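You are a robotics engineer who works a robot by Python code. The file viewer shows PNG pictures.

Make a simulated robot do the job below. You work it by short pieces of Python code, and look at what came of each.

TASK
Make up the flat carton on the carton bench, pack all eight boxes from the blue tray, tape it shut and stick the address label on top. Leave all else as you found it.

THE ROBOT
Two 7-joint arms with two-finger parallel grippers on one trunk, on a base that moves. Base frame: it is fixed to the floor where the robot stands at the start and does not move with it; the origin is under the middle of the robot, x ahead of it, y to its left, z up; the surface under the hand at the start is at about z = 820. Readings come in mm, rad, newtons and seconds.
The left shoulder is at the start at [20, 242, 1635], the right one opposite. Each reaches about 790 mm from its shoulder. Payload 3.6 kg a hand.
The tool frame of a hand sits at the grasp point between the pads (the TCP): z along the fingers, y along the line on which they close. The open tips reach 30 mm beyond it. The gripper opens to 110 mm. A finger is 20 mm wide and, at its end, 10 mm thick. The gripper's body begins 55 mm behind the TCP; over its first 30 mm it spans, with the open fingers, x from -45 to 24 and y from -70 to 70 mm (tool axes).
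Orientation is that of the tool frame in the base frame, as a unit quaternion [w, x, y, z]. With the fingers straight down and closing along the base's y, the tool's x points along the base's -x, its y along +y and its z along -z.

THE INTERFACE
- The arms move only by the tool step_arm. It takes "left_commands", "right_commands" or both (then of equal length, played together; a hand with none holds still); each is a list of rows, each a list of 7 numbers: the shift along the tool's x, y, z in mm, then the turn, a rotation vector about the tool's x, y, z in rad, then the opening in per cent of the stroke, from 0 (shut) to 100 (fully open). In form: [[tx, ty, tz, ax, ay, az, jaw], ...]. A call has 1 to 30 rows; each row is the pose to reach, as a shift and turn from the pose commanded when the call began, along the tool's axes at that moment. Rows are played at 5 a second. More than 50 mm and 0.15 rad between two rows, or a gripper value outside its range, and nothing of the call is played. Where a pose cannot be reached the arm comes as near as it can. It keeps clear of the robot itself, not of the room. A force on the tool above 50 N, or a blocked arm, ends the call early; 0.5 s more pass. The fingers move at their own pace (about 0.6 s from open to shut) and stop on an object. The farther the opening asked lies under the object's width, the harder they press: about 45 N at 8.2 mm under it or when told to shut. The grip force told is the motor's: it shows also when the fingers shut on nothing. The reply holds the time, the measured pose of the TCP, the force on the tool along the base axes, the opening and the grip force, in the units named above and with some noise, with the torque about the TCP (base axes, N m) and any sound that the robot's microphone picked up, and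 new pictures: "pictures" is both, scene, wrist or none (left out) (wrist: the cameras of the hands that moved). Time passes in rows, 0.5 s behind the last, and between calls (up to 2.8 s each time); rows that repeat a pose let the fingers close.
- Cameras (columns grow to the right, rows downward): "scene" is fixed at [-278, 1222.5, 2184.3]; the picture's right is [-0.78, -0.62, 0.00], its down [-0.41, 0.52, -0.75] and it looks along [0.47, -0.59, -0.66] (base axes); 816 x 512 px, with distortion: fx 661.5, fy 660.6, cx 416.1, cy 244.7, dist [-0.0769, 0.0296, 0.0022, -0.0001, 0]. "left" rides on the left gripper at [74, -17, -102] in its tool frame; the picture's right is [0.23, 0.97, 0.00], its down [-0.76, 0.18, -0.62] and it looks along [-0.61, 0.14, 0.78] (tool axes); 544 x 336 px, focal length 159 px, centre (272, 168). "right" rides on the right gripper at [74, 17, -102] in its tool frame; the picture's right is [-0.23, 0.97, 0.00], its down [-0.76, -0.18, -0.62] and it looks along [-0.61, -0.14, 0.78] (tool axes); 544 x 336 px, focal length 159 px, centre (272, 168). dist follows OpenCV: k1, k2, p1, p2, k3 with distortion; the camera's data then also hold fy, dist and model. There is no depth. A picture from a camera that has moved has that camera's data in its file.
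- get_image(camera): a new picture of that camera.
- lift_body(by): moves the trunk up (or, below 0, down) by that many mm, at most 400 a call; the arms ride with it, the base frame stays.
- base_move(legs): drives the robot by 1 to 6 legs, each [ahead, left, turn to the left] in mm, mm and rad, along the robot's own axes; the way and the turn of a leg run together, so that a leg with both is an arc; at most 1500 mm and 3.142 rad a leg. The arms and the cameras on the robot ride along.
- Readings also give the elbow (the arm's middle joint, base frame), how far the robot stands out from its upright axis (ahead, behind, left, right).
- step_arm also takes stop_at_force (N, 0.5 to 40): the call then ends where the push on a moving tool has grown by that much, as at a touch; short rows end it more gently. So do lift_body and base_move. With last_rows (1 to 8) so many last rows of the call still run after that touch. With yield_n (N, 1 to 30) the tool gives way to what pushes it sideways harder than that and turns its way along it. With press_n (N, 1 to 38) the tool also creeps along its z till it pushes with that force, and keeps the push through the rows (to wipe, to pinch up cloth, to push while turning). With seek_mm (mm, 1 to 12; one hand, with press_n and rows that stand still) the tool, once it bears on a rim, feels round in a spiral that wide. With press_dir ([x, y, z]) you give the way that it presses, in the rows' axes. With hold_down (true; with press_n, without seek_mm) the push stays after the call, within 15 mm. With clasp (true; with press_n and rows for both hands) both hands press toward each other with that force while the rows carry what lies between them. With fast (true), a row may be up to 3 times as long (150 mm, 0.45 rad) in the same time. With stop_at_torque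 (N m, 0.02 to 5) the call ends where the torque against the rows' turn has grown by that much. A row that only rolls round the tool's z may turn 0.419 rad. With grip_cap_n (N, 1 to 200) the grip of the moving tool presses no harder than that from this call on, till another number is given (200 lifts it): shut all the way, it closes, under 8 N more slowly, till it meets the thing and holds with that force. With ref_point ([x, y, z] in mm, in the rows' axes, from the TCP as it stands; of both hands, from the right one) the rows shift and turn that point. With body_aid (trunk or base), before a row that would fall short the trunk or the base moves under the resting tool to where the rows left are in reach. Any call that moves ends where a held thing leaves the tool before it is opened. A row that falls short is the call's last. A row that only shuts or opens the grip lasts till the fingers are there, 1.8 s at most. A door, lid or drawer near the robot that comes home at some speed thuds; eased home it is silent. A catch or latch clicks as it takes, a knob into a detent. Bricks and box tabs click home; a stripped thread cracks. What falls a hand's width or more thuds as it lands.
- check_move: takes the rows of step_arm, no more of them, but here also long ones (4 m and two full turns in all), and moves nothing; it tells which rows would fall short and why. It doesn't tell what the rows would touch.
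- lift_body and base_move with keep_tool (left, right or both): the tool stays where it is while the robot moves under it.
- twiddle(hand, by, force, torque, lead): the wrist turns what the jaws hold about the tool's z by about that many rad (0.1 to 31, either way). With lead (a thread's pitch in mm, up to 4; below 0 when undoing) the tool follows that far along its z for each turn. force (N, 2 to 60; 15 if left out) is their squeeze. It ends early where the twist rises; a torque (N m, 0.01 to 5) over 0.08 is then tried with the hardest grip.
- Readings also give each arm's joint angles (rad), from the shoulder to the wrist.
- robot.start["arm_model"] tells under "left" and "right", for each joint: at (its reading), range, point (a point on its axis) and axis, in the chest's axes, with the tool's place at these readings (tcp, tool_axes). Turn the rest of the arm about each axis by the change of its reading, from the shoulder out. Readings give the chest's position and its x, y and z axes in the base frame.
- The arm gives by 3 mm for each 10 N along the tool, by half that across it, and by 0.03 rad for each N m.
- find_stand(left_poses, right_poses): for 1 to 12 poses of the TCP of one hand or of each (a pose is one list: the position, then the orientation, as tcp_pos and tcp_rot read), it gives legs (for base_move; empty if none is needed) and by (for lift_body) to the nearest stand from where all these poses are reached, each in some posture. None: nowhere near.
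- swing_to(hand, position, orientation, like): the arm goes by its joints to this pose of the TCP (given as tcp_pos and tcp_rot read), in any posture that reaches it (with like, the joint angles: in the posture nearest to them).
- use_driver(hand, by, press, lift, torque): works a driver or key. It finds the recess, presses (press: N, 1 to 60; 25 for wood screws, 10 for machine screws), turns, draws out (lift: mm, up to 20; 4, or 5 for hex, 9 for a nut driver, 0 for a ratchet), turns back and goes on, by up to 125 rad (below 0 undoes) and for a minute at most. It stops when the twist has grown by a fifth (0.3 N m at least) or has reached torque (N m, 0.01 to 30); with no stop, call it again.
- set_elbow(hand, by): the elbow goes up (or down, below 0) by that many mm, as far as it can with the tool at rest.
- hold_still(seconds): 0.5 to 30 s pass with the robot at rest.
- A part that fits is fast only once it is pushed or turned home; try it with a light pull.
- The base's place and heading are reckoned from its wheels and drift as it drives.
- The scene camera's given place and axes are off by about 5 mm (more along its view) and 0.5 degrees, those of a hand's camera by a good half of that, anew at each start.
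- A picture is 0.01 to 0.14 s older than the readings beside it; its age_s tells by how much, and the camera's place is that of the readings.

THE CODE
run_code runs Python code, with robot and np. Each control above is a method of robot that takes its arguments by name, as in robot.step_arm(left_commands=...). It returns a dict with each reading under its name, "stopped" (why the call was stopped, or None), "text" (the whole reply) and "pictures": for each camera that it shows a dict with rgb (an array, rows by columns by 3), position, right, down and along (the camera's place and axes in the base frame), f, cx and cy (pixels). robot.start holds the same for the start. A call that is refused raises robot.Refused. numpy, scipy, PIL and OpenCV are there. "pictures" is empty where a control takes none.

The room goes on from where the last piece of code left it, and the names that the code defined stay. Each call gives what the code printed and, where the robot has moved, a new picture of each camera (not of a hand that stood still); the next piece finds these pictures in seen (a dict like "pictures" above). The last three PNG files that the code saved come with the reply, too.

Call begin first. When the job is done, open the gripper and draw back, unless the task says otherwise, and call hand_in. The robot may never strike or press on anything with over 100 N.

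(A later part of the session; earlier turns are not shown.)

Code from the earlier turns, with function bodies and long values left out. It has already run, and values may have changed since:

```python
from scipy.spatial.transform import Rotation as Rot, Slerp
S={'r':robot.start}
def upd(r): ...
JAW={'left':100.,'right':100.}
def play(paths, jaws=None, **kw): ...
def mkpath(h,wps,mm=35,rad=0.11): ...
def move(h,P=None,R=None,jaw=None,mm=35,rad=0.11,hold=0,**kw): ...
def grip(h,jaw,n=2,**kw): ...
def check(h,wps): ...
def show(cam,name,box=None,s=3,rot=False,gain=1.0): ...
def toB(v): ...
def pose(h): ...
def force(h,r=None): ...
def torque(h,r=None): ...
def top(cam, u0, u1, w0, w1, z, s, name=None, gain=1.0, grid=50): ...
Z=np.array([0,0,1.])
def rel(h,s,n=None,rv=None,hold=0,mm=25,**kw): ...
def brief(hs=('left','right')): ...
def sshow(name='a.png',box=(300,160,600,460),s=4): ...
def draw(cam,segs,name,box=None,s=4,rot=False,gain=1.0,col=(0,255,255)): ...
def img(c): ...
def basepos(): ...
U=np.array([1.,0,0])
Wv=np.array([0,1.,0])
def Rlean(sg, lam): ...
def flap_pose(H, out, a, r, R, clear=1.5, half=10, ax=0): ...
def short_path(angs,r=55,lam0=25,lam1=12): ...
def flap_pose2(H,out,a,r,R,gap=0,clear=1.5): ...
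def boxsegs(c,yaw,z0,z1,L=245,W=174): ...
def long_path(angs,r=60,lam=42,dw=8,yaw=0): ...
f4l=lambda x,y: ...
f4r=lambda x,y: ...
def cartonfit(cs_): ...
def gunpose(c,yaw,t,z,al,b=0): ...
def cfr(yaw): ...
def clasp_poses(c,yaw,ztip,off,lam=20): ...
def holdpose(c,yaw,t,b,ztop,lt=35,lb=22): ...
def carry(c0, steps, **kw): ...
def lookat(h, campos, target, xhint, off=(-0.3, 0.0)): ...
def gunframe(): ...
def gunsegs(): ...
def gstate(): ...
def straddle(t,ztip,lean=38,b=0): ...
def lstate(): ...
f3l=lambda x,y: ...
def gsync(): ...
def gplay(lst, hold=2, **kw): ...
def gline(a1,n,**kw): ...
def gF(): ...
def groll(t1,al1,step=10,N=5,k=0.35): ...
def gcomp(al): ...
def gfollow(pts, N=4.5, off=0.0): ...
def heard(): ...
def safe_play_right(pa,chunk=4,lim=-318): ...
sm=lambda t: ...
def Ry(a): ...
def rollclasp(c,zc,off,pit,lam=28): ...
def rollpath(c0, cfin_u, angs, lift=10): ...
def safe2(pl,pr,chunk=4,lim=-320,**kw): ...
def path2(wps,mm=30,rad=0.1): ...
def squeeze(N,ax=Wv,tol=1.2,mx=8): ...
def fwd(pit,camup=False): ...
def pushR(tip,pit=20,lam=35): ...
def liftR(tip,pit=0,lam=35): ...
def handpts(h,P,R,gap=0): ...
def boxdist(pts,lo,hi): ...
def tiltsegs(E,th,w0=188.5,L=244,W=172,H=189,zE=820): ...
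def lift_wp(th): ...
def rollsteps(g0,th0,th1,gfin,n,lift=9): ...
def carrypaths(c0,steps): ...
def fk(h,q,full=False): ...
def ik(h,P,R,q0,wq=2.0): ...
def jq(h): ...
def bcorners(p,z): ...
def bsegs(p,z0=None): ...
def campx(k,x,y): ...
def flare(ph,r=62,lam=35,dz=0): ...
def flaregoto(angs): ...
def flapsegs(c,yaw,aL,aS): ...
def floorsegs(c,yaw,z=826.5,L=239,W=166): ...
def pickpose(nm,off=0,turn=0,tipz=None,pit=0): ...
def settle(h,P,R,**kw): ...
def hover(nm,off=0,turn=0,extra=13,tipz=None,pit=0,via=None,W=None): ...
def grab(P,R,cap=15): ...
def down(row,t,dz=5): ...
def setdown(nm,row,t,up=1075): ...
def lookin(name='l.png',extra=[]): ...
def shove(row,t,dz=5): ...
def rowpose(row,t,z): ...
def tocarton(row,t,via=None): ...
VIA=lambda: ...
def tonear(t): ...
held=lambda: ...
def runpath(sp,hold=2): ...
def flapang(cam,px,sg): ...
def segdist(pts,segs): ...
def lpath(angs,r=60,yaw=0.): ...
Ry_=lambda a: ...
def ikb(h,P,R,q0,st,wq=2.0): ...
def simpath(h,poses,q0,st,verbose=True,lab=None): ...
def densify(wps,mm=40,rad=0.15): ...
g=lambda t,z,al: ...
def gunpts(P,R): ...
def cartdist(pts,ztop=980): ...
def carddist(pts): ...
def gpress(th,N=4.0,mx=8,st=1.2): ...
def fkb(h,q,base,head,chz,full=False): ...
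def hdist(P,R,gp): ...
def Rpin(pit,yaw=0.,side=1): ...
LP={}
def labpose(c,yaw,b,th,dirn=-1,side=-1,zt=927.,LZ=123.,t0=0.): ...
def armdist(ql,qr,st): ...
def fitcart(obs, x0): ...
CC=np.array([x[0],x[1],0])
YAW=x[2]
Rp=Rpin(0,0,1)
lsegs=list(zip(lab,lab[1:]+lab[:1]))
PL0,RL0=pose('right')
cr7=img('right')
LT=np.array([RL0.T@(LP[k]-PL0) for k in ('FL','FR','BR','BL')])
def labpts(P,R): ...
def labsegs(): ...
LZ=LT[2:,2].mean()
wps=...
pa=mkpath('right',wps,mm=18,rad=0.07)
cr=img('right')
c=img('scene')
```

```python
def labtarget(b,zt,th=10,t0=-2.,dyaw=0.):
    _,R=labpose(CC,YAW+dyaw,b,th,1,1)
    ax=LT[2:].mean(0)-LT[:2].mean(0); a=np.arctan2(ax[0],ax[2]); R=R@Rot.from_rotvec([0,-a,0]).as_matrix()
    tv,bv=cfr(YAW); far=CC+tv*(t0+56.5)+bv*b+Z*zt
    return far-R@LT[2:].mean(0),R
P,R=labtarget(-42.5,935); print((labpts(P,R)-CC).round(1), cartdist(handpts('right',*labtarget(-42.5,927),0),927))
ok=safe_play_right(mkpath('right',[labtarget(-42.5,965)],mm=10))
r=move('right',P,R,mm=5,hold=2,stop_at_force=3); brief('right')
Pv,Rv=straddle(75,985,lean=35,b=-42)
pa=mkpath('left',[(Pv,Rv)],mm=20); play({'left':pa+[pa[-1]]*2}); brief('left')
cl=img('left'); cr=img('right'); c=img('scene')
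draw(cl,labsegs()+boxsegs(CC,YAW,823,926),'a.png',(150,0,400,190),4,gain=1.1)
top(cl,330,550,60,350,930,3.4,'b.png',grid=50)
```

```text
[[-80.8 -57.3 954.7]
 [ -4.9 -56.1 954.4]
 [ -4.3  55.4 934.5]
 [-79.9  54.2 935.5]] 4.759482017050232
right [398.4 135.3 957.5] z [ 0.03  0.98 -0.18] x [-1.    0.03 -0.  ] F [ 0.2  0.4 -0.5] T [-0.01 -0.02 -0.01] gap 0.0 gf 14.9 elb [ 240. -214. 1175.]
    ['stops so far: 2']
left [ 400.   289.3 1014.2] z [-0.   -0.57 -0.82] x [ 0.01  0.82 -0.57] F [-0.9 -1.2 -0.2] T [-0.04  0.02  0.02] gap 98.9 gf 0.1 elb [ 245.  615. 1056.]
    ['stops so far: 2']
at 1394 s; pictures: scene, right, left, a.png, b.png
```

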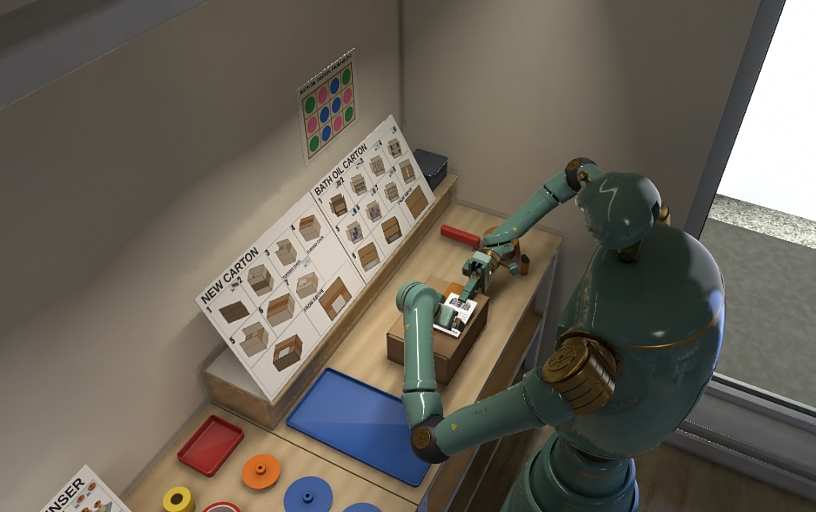

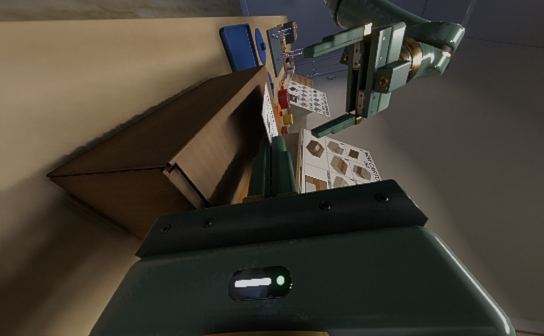

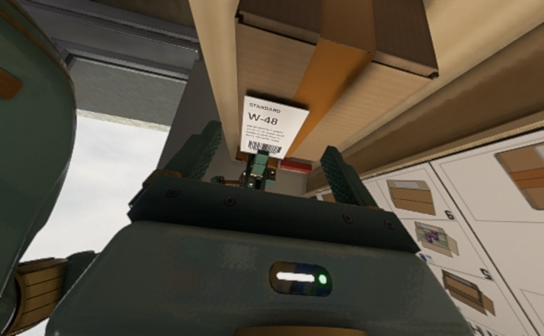

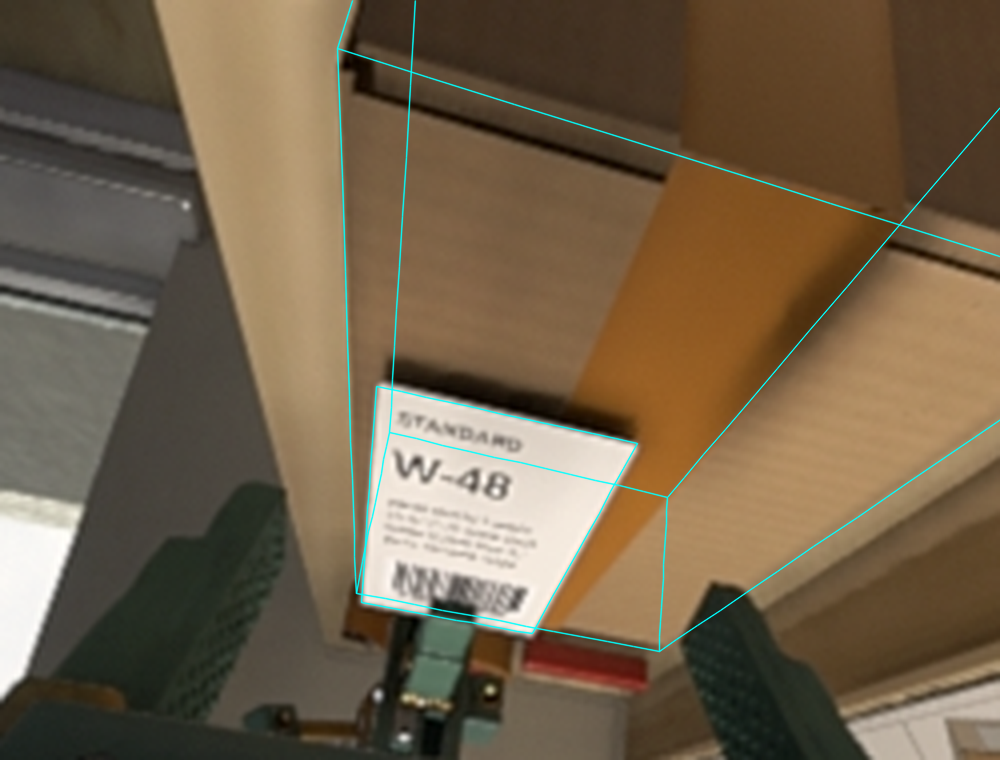

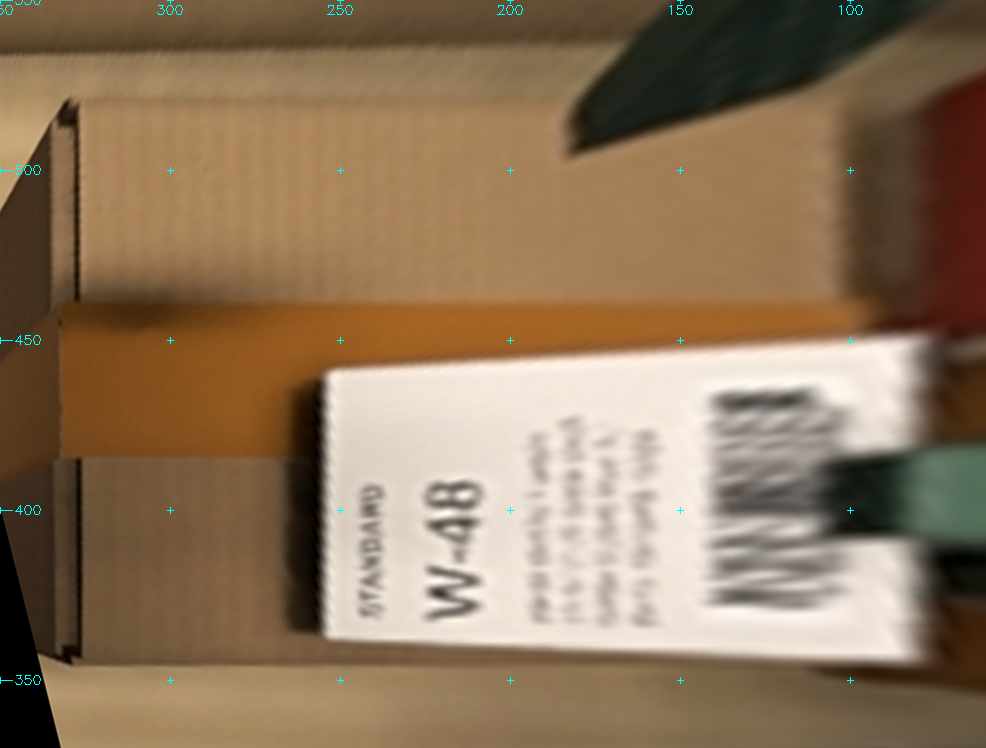

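```python
print((labpts(*pose('right'))-CC).round(1))
YAW=-0.002; tv,bv=cfr(YAW)
P,R=labtarget(-42.5,931)
for k in range(2):
    r=move('right',P,R,mm=3,hold=3); print((labpts(*pose('right'))-CC).round(1).tolist(),force('right').round(1))
cl=img('left'); top(cl,330,550,60,350,927,3.4,'a.png',grid=50)
draw(cl,labsegs(),'b.png',(215,70,335,170),8,gain=1.0)
```

```text
[[-78.5 -57.9 955.8]
 [ -2.7 -57.1 955.4]
 [ -1.4  54.2 934.7]
 [-77.   53.5 935.8]]
[[-81.5, -58.3, 951.5], [-5.6, -56.6, 950.8], [-5.8, 54.9, 931.4], [-81.4, 53.3, 932.8]] [ 0.6 -0.4 -0.5]
[[-78.5, -58.8, 950.1], [-2.6, -57.1, 950.0], [-2.8, 54.3, 929.7], [-78.3, 52.6, 930.5]] [-0.4  0.1 -0.3]
at 1396 s; pictures: scene, right, a.png, b.png
```

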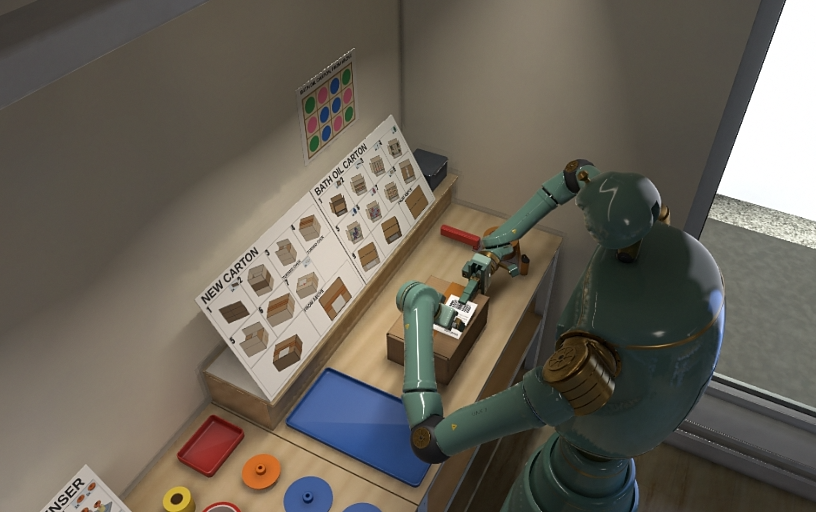

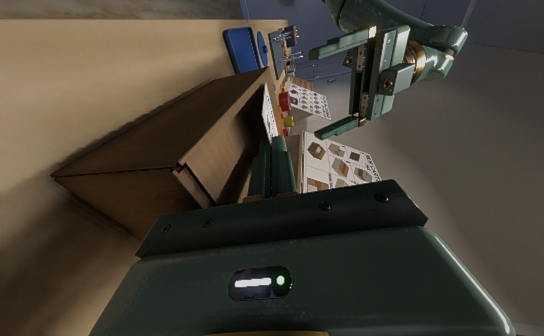

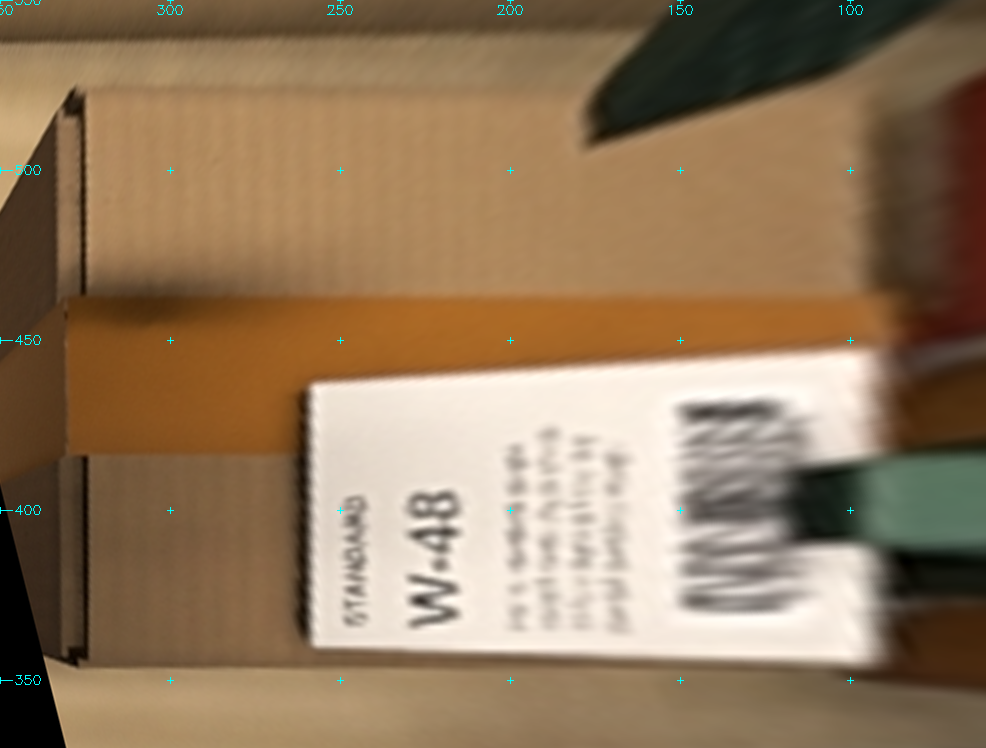

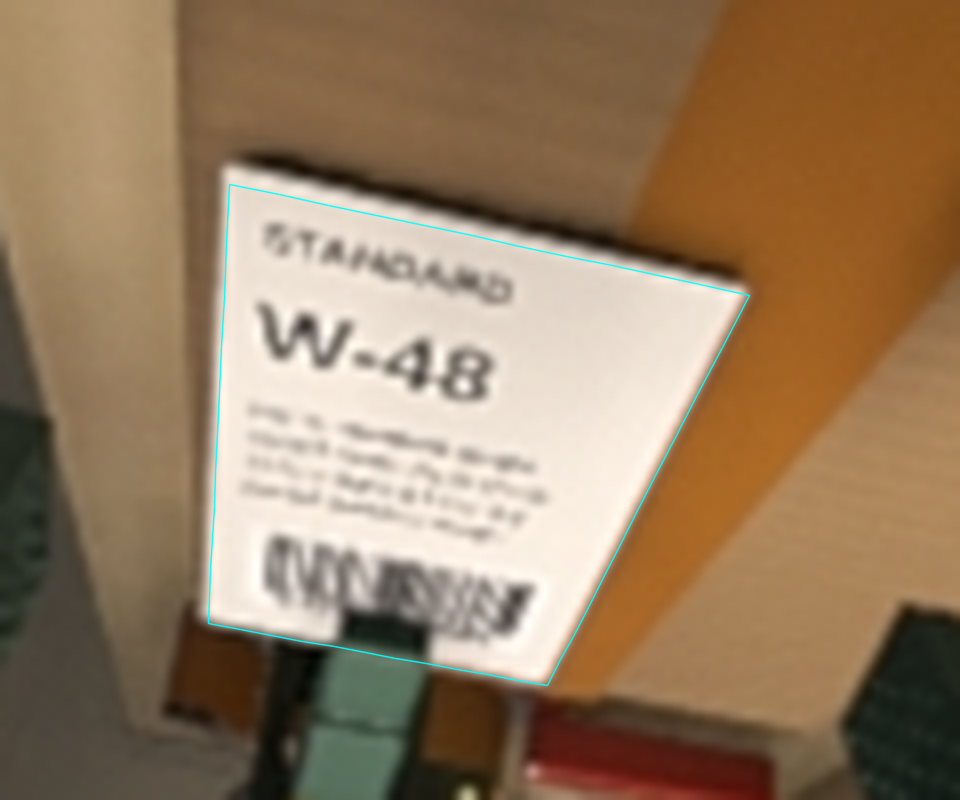

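```python
for k in range(4):
    rel('right',-Z*1.2+(-U*0.7+Wv*0.8 if k==0 else 0),n=1,hold=4); lp=labpts(*pose('right'))-CC; print(lp.round(1).tolist(),force('right').round(1),torque('right').round(2),heard())
    if lp[2:,2].mean()<926.8 or abs(torque('right')[0])>0.07: break
cl=img('left'); draw(cl,labsegs(),'b.png',(215,70,335,170),8,gain=1.0)
top(cl,330,550,60,350,927,3.4,'a.png',grid=50)
JAW['left']=0
Pv,Rv=straddle(45,945,lean=30,b=-42)
pa=mkpath('left',[(Pv,Rv)],mm=12); play({'left':pa+[pa[-1]]*3}); lstate()
cr=img('right'); show(cr,'c.png',(200,40,360,200),6,gain=1.3)
```

```text
[[-81.6, -57.0, 948.1], [-5.8, -55.2, 948.0], [-5.9, 56.1, 927.7], [-81.5, 54.4, 928.5]] [-0.   0.4 -0.7] [-0.01  0.   -0.04] []
[[-81.2, -57.1, 947.7], [-5.4, -55.3, 947.6], [-5.5, 56.1, 927.3], [-81.1, 54.4, 928.1]] [-0.8 -0.1  0.5] [-0.01 -0.02  0.01] []
[[-80.2, -58.2, 947.1], [-4.3, -56.4, 947.0], [-4.5, 54.9, 926.7], [-80.1, 53.2, 927.5]] [-0.4 -0.1  0. ] [ 0.02  0.02 -0.02] []
[[-80.0, -57.9, 945.7], [-4.1, -56.2, 945.5], [-4.2, 55.3, 925.5], [-79.8, 53.6, 926.5]] [0.  0.1 0.6] [0.04 0.02 0.02] []
L edge t 46.6 b -43.0 z 943.1 | F t -1.1 b -0.0 z -0.4 gap 66.6 elbL [ 252.  583. 1045.]
at 1402 s; pictures: scene, right, left, b.png, a.png, c.png
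```

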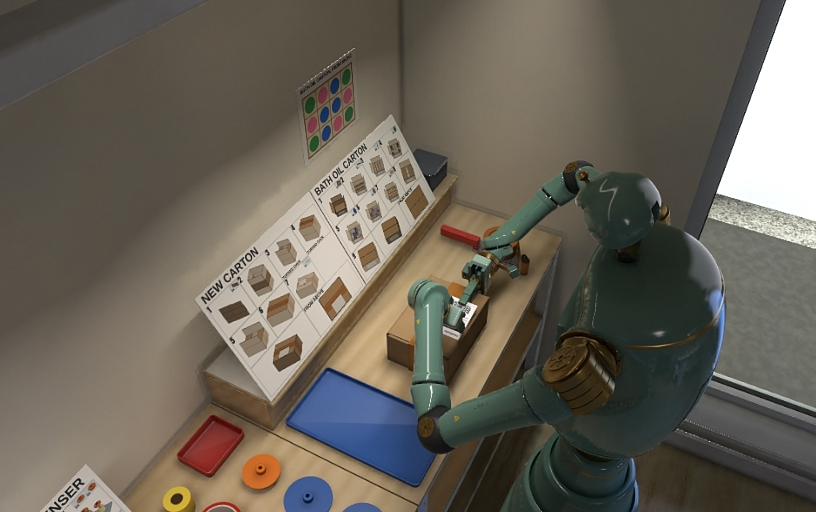

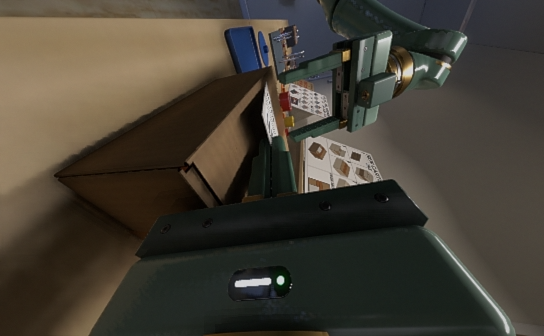

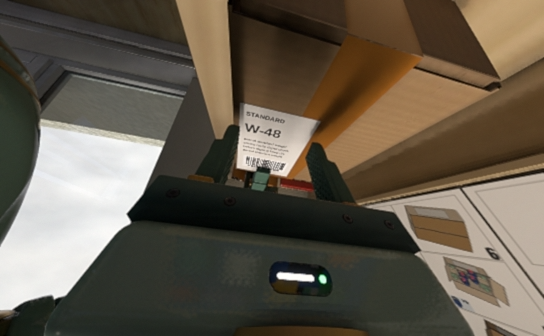

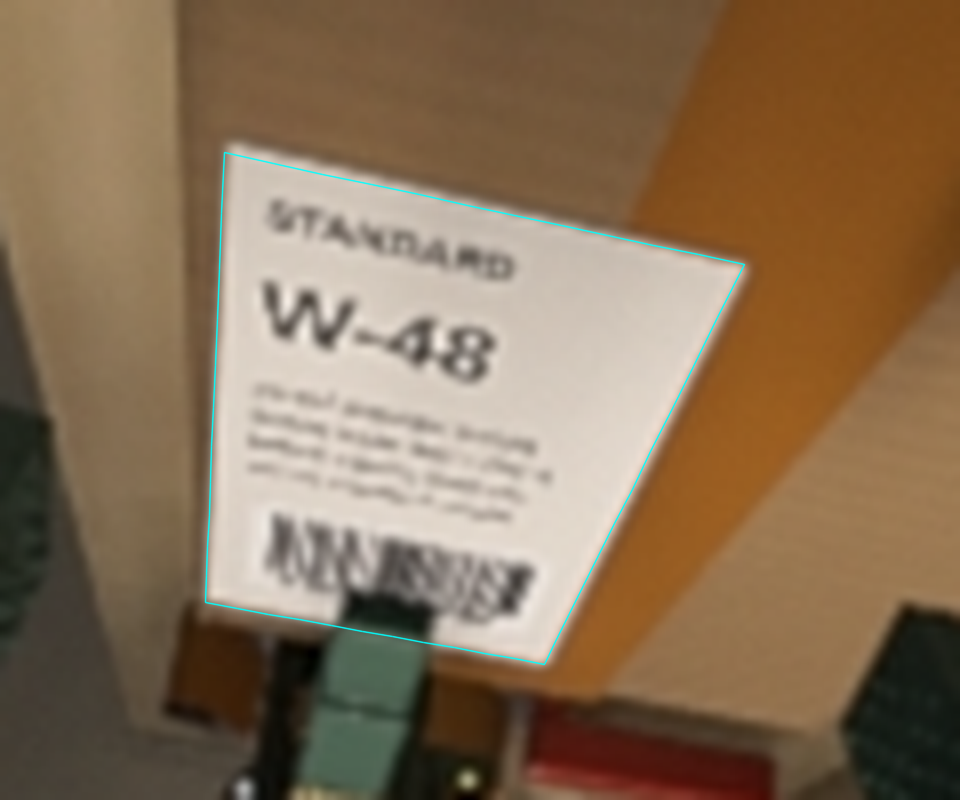

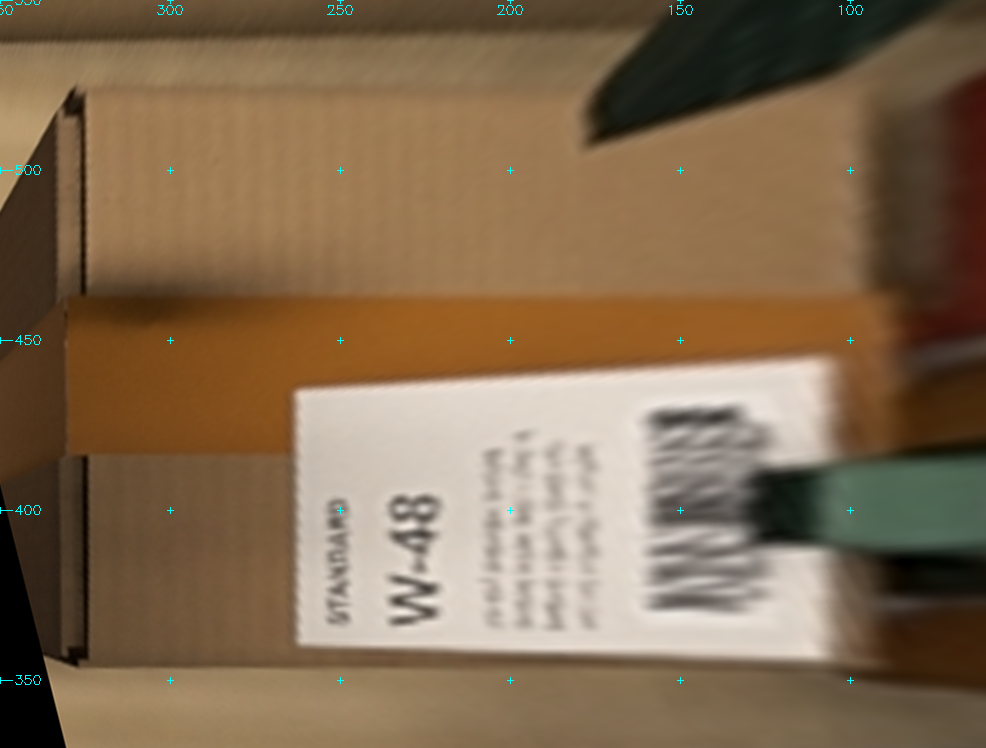

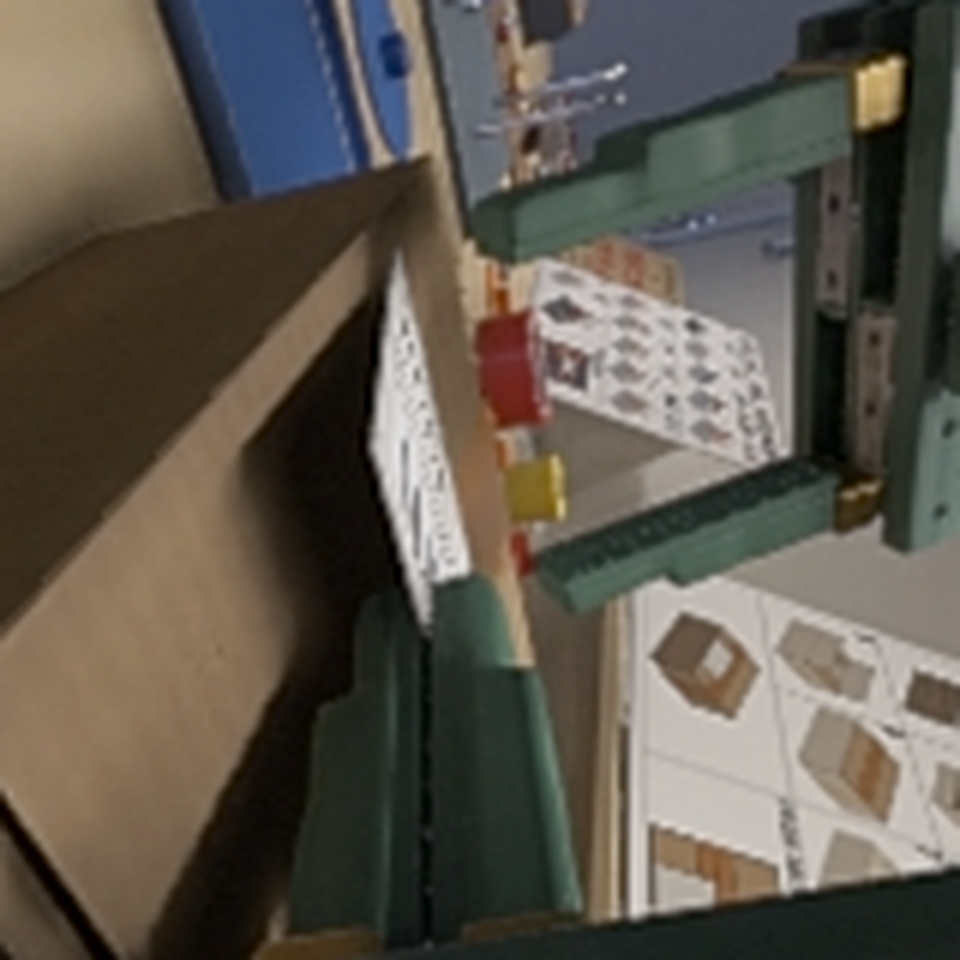

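```python
grip('left',34,n=5,grip_cap_n=200); lstate()
Pv,Rv=straddle(47,931,lean=30,b=-42); move('left',Pv,Rv,mm=4,hold=3); lstate()
for k in range(9):
    if force('left')[2]>2.5: break
    rel('left',-Z*1.0,n=1,hold=3); lstate()
brief('right'); print(heard())
cl=img('left'); show(cl,'b.png',(200,70,350,200),6,gain=1.0)
cr=img('right'); show(cr,'c.png',(200,40,360,200),6,gain=1.3)
```

```text
L edge t 46.7 b -42.8 z 942.8 | F t 0.2 b 0.1 z 0.1 gap 37.7 elbL [ 246.  583. 1043.]
L edge t 46.6 b -42.5 z 930.5 | F t 0.1 b 0.1 z -0.6 gap 37.7 elbL [ 243.  583. 1036.]
L edge t 48.2 b -41.1 z 931.7 | F t -0.4 b 0.1 z -0.6 gap 37.7 elbL [ 241.  585. 1036.]
L edge t 48.1 b -41.9 z 929.5 | F t 0.3 b 0.1 z 0.6 gap 37.7 elbL [ 247.  582. 1036.]
L edge t 48.0 b -41.4 z 929.1 | F t -0.2 b 0.3 z -0.1 gap 37.7 elbL [ 247.  582. 1036.]
L edge t 47.8 b -41.0 z 928.0 | F t -0.1 b -0.0 z -0.2 gap 37.7 elbL [ 243.  583. 1035.]
L edge t 48.0 b -42.0 z 927.0 | F t -0.0 b -0.5 z -0.3 gap 37.7 elbL [ 242.  581. 1038.]
L edge t 48.9 b -41.6 z 926.1 | F t -0.3 b -0.6 z 0.1 gap 37.8 elbL [ 243.  585. 1033.]
L edge t 48.8 b -41.5 z 925.9 | F t 1.1 b -0.9 z 3.7 gap 37.8 elbL [ 243.  585. 1033.]
right [397.2 135.5 947.5] z [ 0.02  0.98 -0.17] x [-1.    0.02 -0.  ] F [-0.3 -0.3 -0.3] T [-0.   -0.01 -0.04] gap 0.0 gf 15.6 elb [ 239. -210. 1169.]
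    ['stops so far: 2']
[]
at 1413 s; pictures: scene, left, b.png, c.png
```

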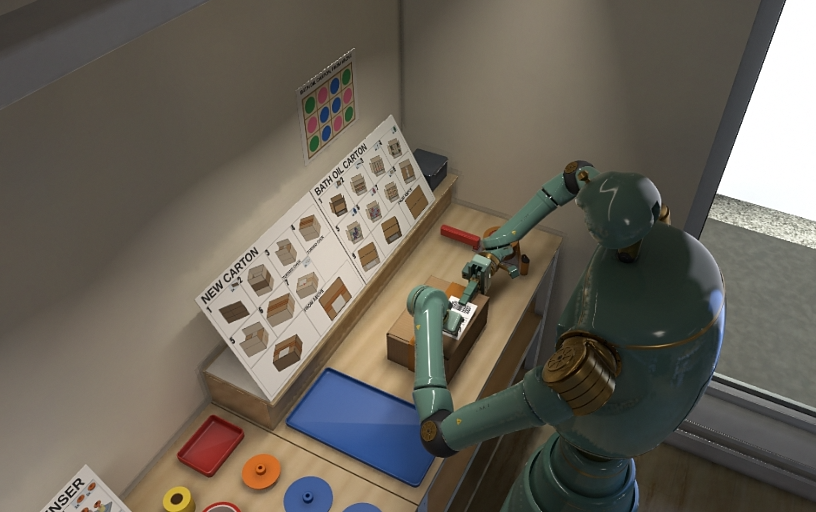

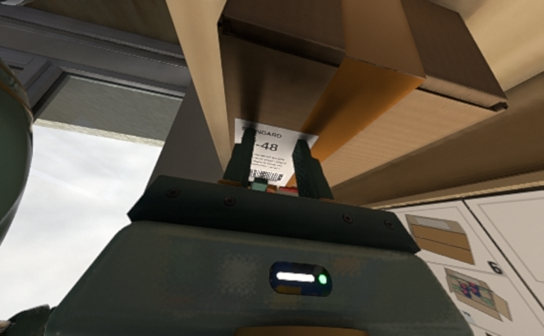

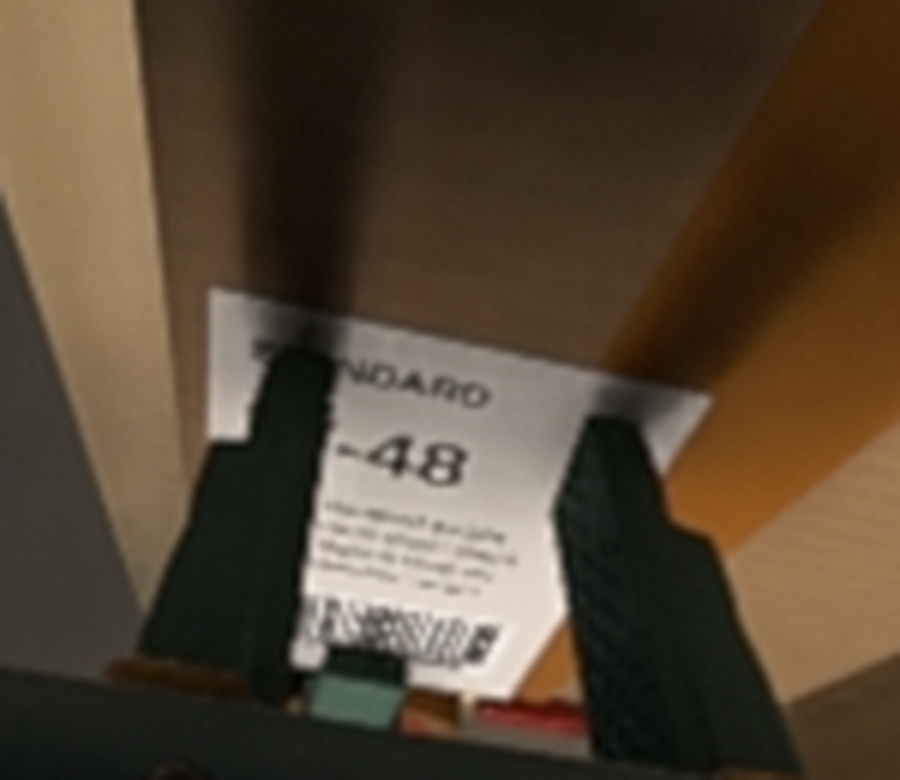

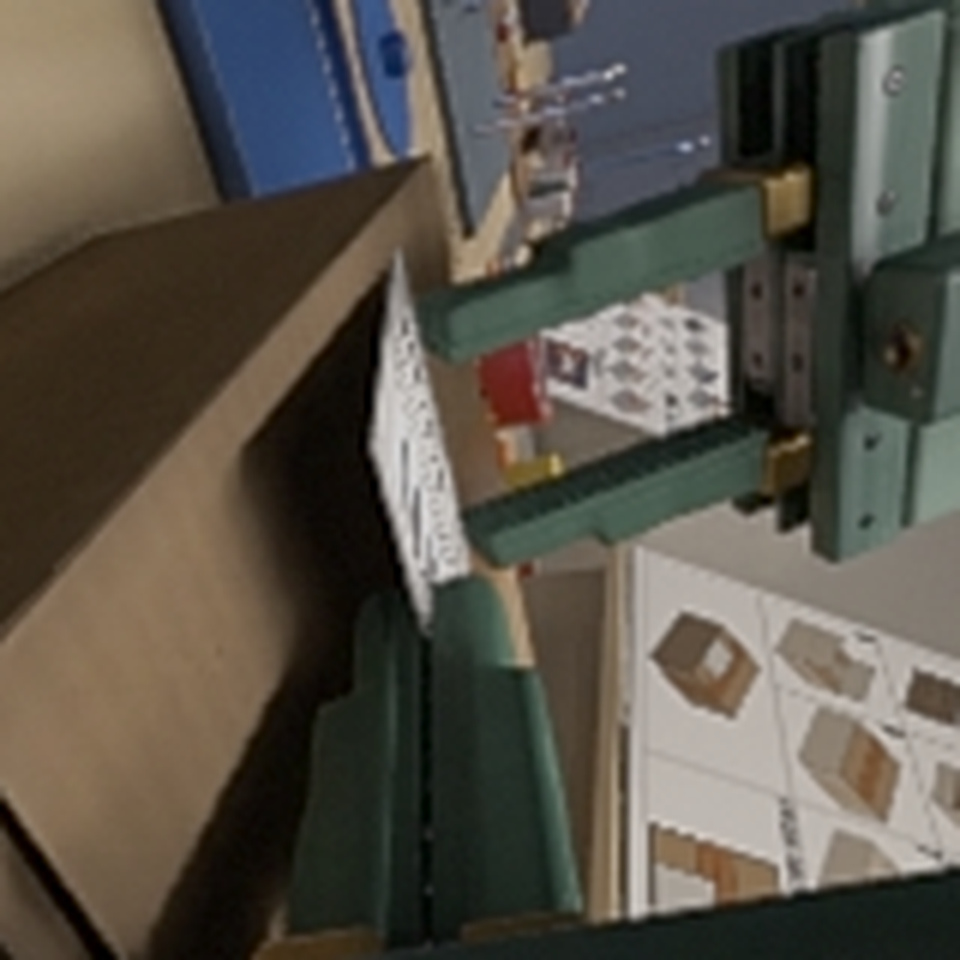

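```python
P,R=pose('right'); print(R[:,1].round(2))
sy=np.sign(R[2,1])
rows=[[0,sy*1.0,0,0,0,0,3.],[0,sy*2.0,0,0,0,0,6.]]+[[0,sy*2.0,0,0,0,0,6.]]*4
r=upd(robot.step_arm(right_commands=rows)); JAW['right']=6; brief(); lstate()
cr=img('right'); show(cr,'a.png',(200,40,360,200),5,gain=1.3)
if np.linalg.norm(force('right'))<3:
    rel('right',-Wv*12,n=6,hold=1); brief('right'); lstate()
    rel('right',-Wv*16,n=8,hold=2); brief('right'); lstate(); print(heard())
cl=img('left'); show(cl,'b.png',(200,70,350,200),6,gain=1.0)
cr=img('right'); show(cr,'c.png',(200,40,360,200),5,gain=1.3)
```

```text
[-0.    0.17  0.98]
left [398.5 261.7 956.7] z [-0.   -0.5  -0.87] x [ 0.    0.87 -0.5 ] F [-0.6  1.8  3.3] T [-0.01 -0.04  0.02] gap 37.8 gf 0.0 elb [ 243.  585. 1033.]
right [395.  136.  948.7] z [ 0.02  0.98 -0.17] x [-1.    0.01 -0.  ] F [0.5 0.  0. ] T [-0.   -0.01  0.02] gap 6.0 gf 0.7 elb [ 241. -207. 1171.]
    ['stops so far: 2']
L edge t 48.8 b -41.3 z 925.7 | F t 1.8 b -0.6 z 3.3 gap 37.8 elbL [ 243.  585. 1033.]
right [396.1 124.1 948.8] z [ 0.02  0.98 -0.17] x [-1.    0.01 -0.  ] F [-0.3  0.2 -0.5] T [ 0.01 -0.    0.  ] gap 6.0 gf 0.2 elb [ 234. -216. 1174.]
    ['stops so far: 2']
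L edge t 48.9 b -41.2 z 925.6 | F t -0.2 b -0.0 z 2.8 gap 37.8 elbL [ 243.  585. 1033.]
right [396.  106.9 950.8] z [ 0.02  0.98 -0.17] x [-1.    0.01 -0.  ] F [0.7 1.  0.8] T [-0.03  0.02 -0.02] gap 6.0 gf 0.1 elb [ 232. -222. 1174.]
    ['stops so far: 2']
L edge t 48.2 b -41.0 z 925.3 | F t -0.6 b -0.5 z 0.6 gap 37.8 elbL [ 242.  583. 1034.]
[]
at 1418 s; pictures: scene, right, a.png, b.png, c.png
```

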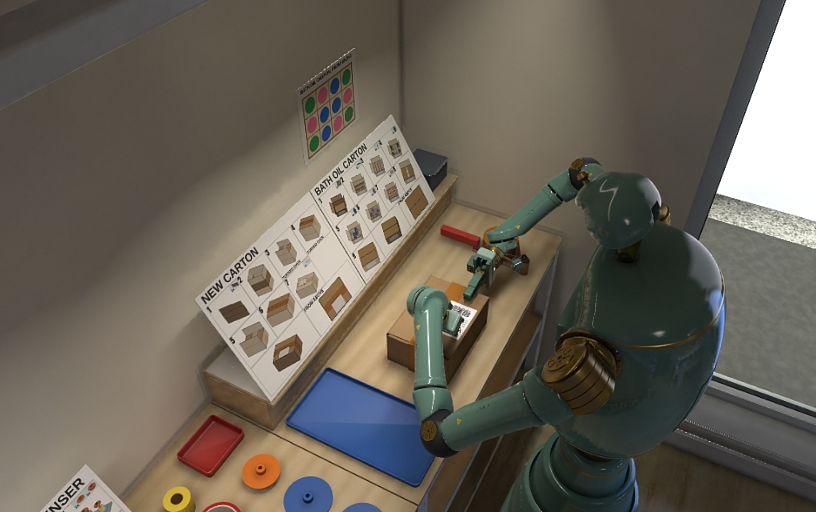

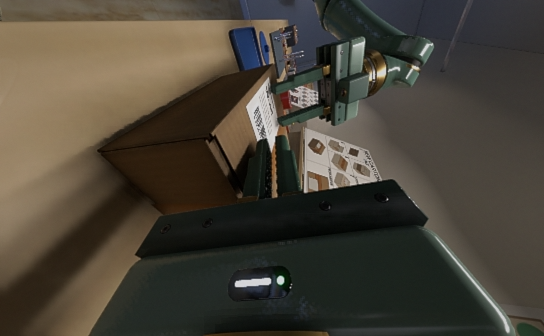

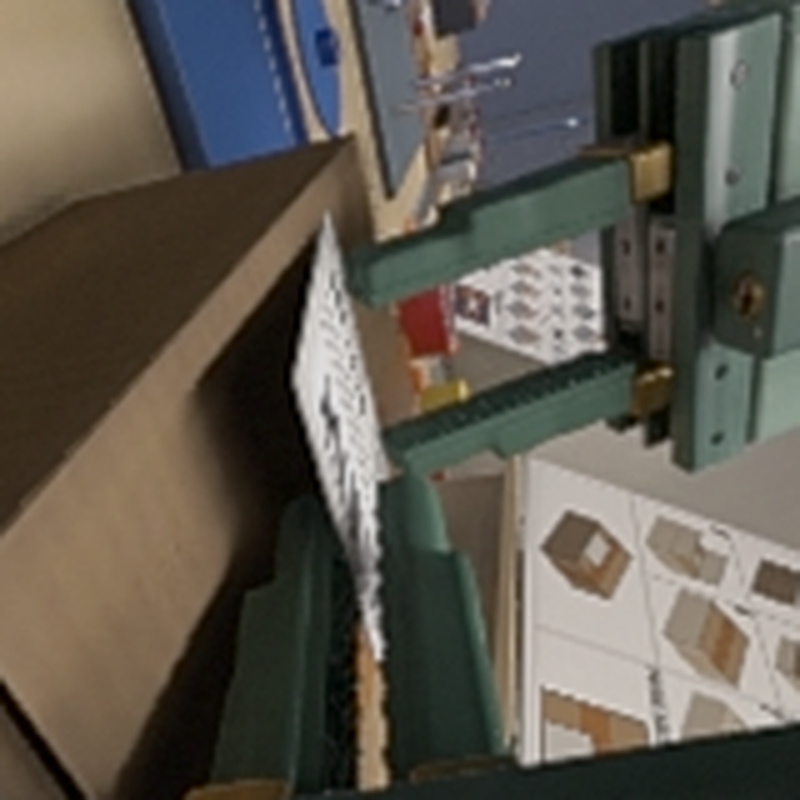

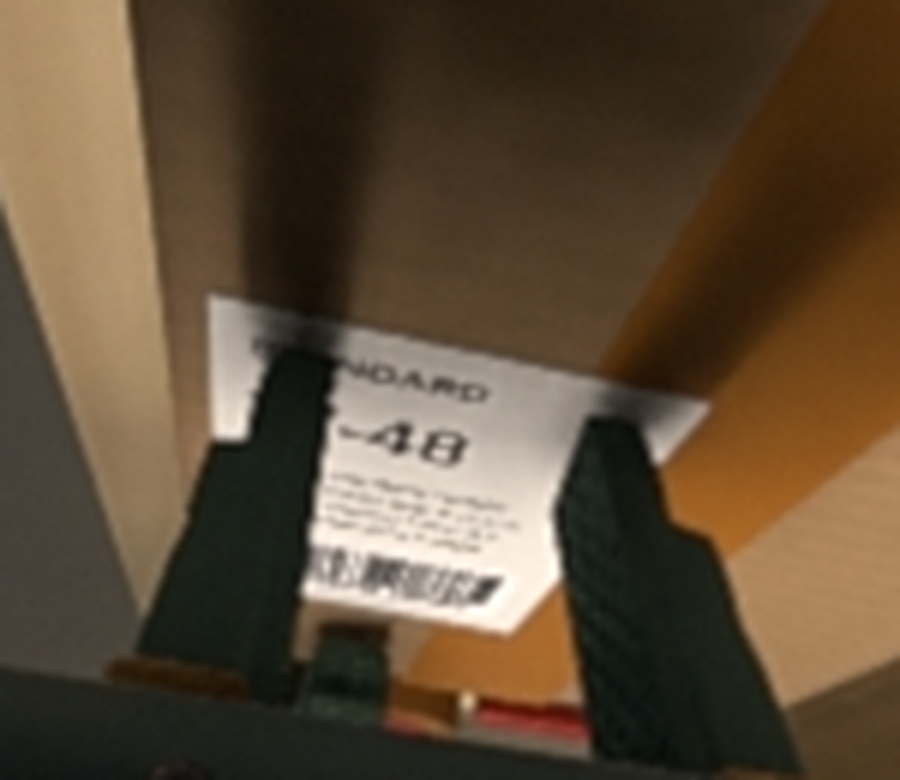

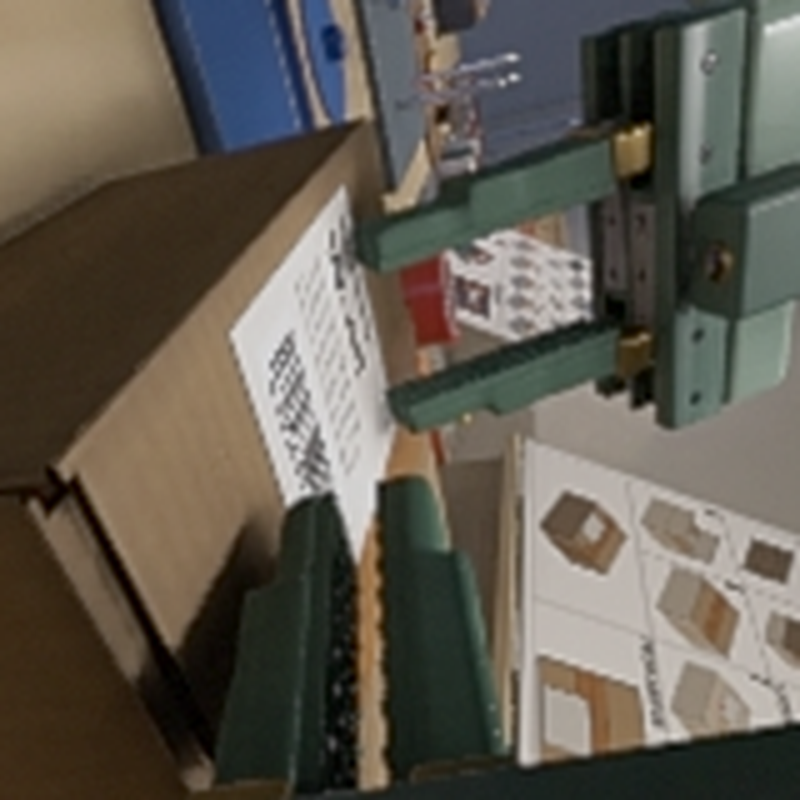

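```python
def presshere(N=10,mx=9):
    for k in range(mx):
        f=force('left')[2]
        if f>N-1: break
        r=rel('left',-Z*float(np.clip((N-f)*0.25,0.6,1.5)),n=1,hold=3)
    r=rel('left',[0,0,0],n=1,hold=5); lstate(); 
    if heard(): print(heard())
presshere(10)
P,R=pose('right'); ok=safe_play_right(mkpath('right',[(P+Z*15-Wv*10,R),(P+Z*60-Wv*70,R)],mm=15)); brief('right')
for t in (24,0,-24,-46):
    rel('left',Z*9,n=2,hold=0)
    move('left',*straddle(t,932,lean=30,b=-42),mm=10,hold=1)
    move('left',*straddle(t,925.5,lean=30,b=-42),mm=2.5,hold=2)
    presshere(10)
rel('left',Z*12,n=3,hold=1)
move('left',*straddle(60,975,lean=30,b=-42),mm=20,hold=2,jaw=80)
cl=img('left'); top(cl,330,550,60,350,927,3.4,'a.png',grid=50)
```

```text
L edge t 47.6 b -42.2 z 925.1 | F t 1.3 b -1.0 z 9.7 gap 37.6 elbL [ 240.  584. 1032.]
right [ 395.7   36.8 1008.7] z [ 0.02  0.98 -0.17] x [-1.    0.02 -0.  ] F [-1.2  0.4  1.2] T [ 0.01 -0.01 -0.04] gap 6.0 gf 0.1 elb [ 189. -259. 1214.]
    ['stops so far: 2']
L edge t 26.6 b -41.1 z 924.2 | F t 2.5 b 2.6 z 10.0 gap 38.0 elbL [ 245.  562. 1031.]
L edge t 0.5 b -42.4 z 925.5 | F t -0.8 b 1.4 z 9.6 gap 37.6 elbL [ 254.  542. 1033.]
L edge t -24.2 b -40.4 z 924.8 | F t 0.3 b -1.9 z 9.3 gap 38.1 elbL [ 258.  519. 1031.]
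L edge t -45.7 b -41.6 z 925.3 | F t -0.8 b 0.7 z 8.6 gap 37.7 elbL [ 261.  504. 1035.]
at 1462 s; pictures: scene, right, left, a.png
```

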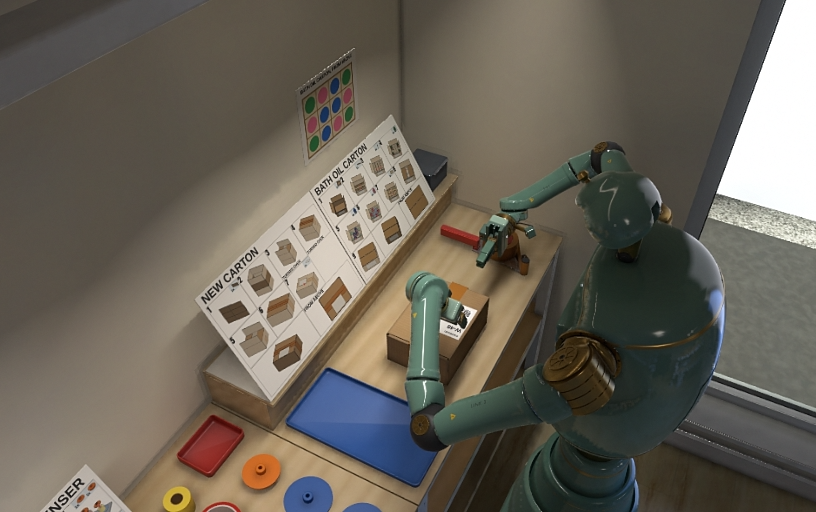

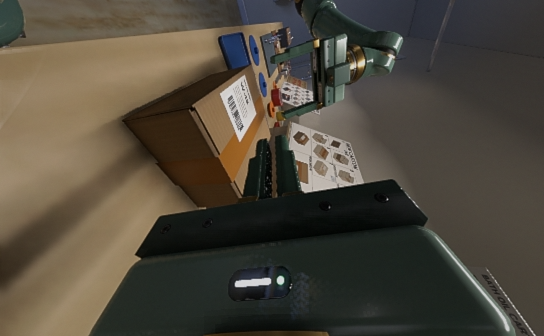

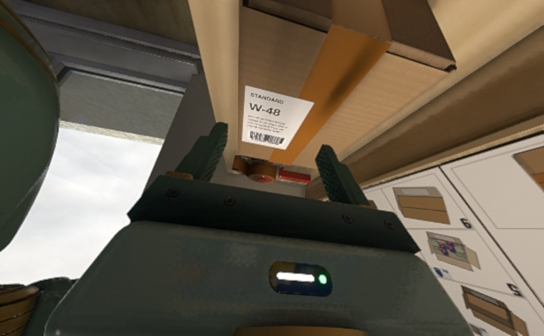

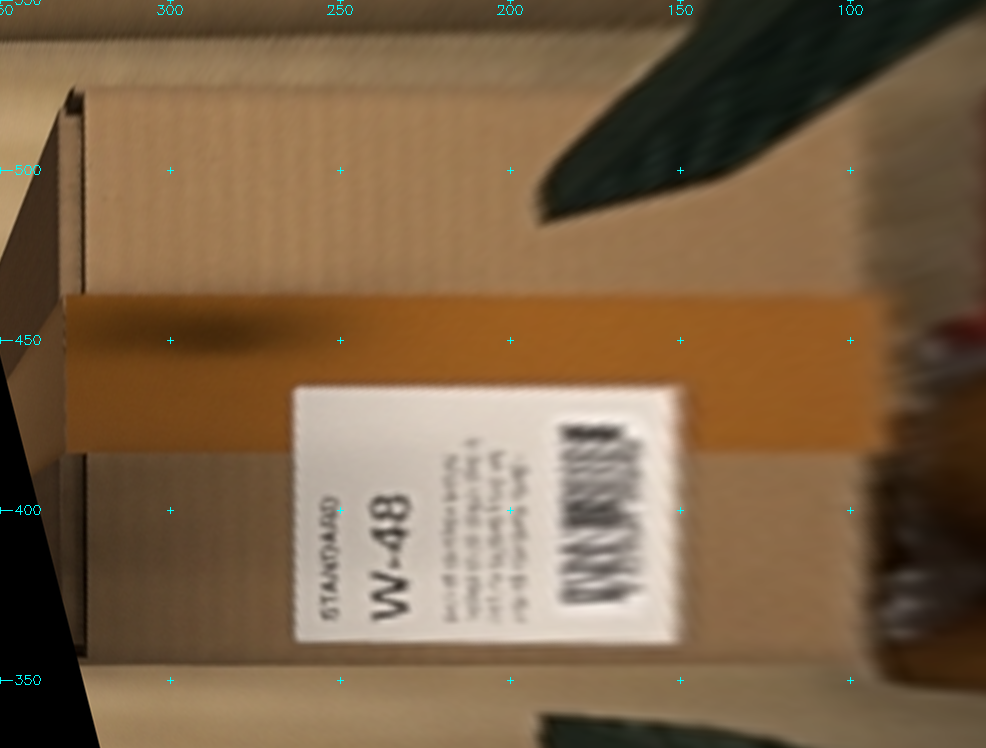

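```python
refcl=cl
move('left',*straddle(40,940,lean=30,b=-42),mm=15,hold=4,jaw=3)
for t in (36,12,-12,-36):
    move('left',*straddle(t,932,lean=30,b=-42),mm=10,hold=1)
    move('left',*straddle(t,925.5,lean=30,b=-42),mm=2.5,hold=2)
    presshere(12)
    rel('left',Z*9,n=2,hold=0)
# light stroke
move('left',*straddle(-10,930,lean=30,b=-42),mm=10,hold=1)
for k in range(8):
    rel('left',-Z*0.9,n=1,hold=3)
    if force('left')[2]>1.8: break
lstate()
for k in range(4):
    rel('left',Wv*2.5,n=2,hold=3); lstate()
rel('left',Z*12,n=3,hold=1)
move('left',*straddle(60,975,lean=30,b=-42),mm=20,hold=4,jaw=80)
cl=img('left'); top(cl,330,550,60,350,927,3.4,'a.png',grid=50)
```

```text
L edge t 35.2 b -42.0 z 925.0 | F t -0.9 b 1.1 z 11.7 gap 3.0 elbL [ 242.  571. 1035.]
L edge t 10.8 b -42.7 z 924.9 | F t -0.9 b -2.3 z 13.0 gap 3.0 elbL [ 247.  553. 1032.]
L edge t -12.4 b -43.9 z 925.0 | F t -0.9 b 1.6 z 11.9 gap 3.0 elbL [ 252.  532. 1031.]
L edge t -37.1 b -42.4 z 924.6 | F t 0.5 b -1.3 z 11.3 gap 3.0 elbL [ 255.  511. 1033.]
L edge t -10.1 b -42.9 z 924.7 | F t 1.1 b -1.3 z 3.7 gap 3.0 elbL [ 252.  533. 1030.]
L edge t -8.3 b -42.1 z 924.7 | F t -1.2 b 0.8 z 3.7 gap 3.0 elbL [ 251.  534. 1030.]
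L edge t -5.0 b -42.4 z 923.8 | F t -2.1 b 0.5 z 6.2 gap 3.0 elbL [ 248.  537. 1029.]
L edge t -2.6 b -42.5 z 924.2 | F t -3.4 b -0.4 z 4.8 gap 3.0 elbL [ 251.  538. 1031.]
L edge t 0.0 b -42.7 z 925.5 | F t -1.9 b 0.5 z 5.8 gap 3.0 elbL [ 249.  543. 1029.]
at 1512 s; pictures: scene, a.png
```

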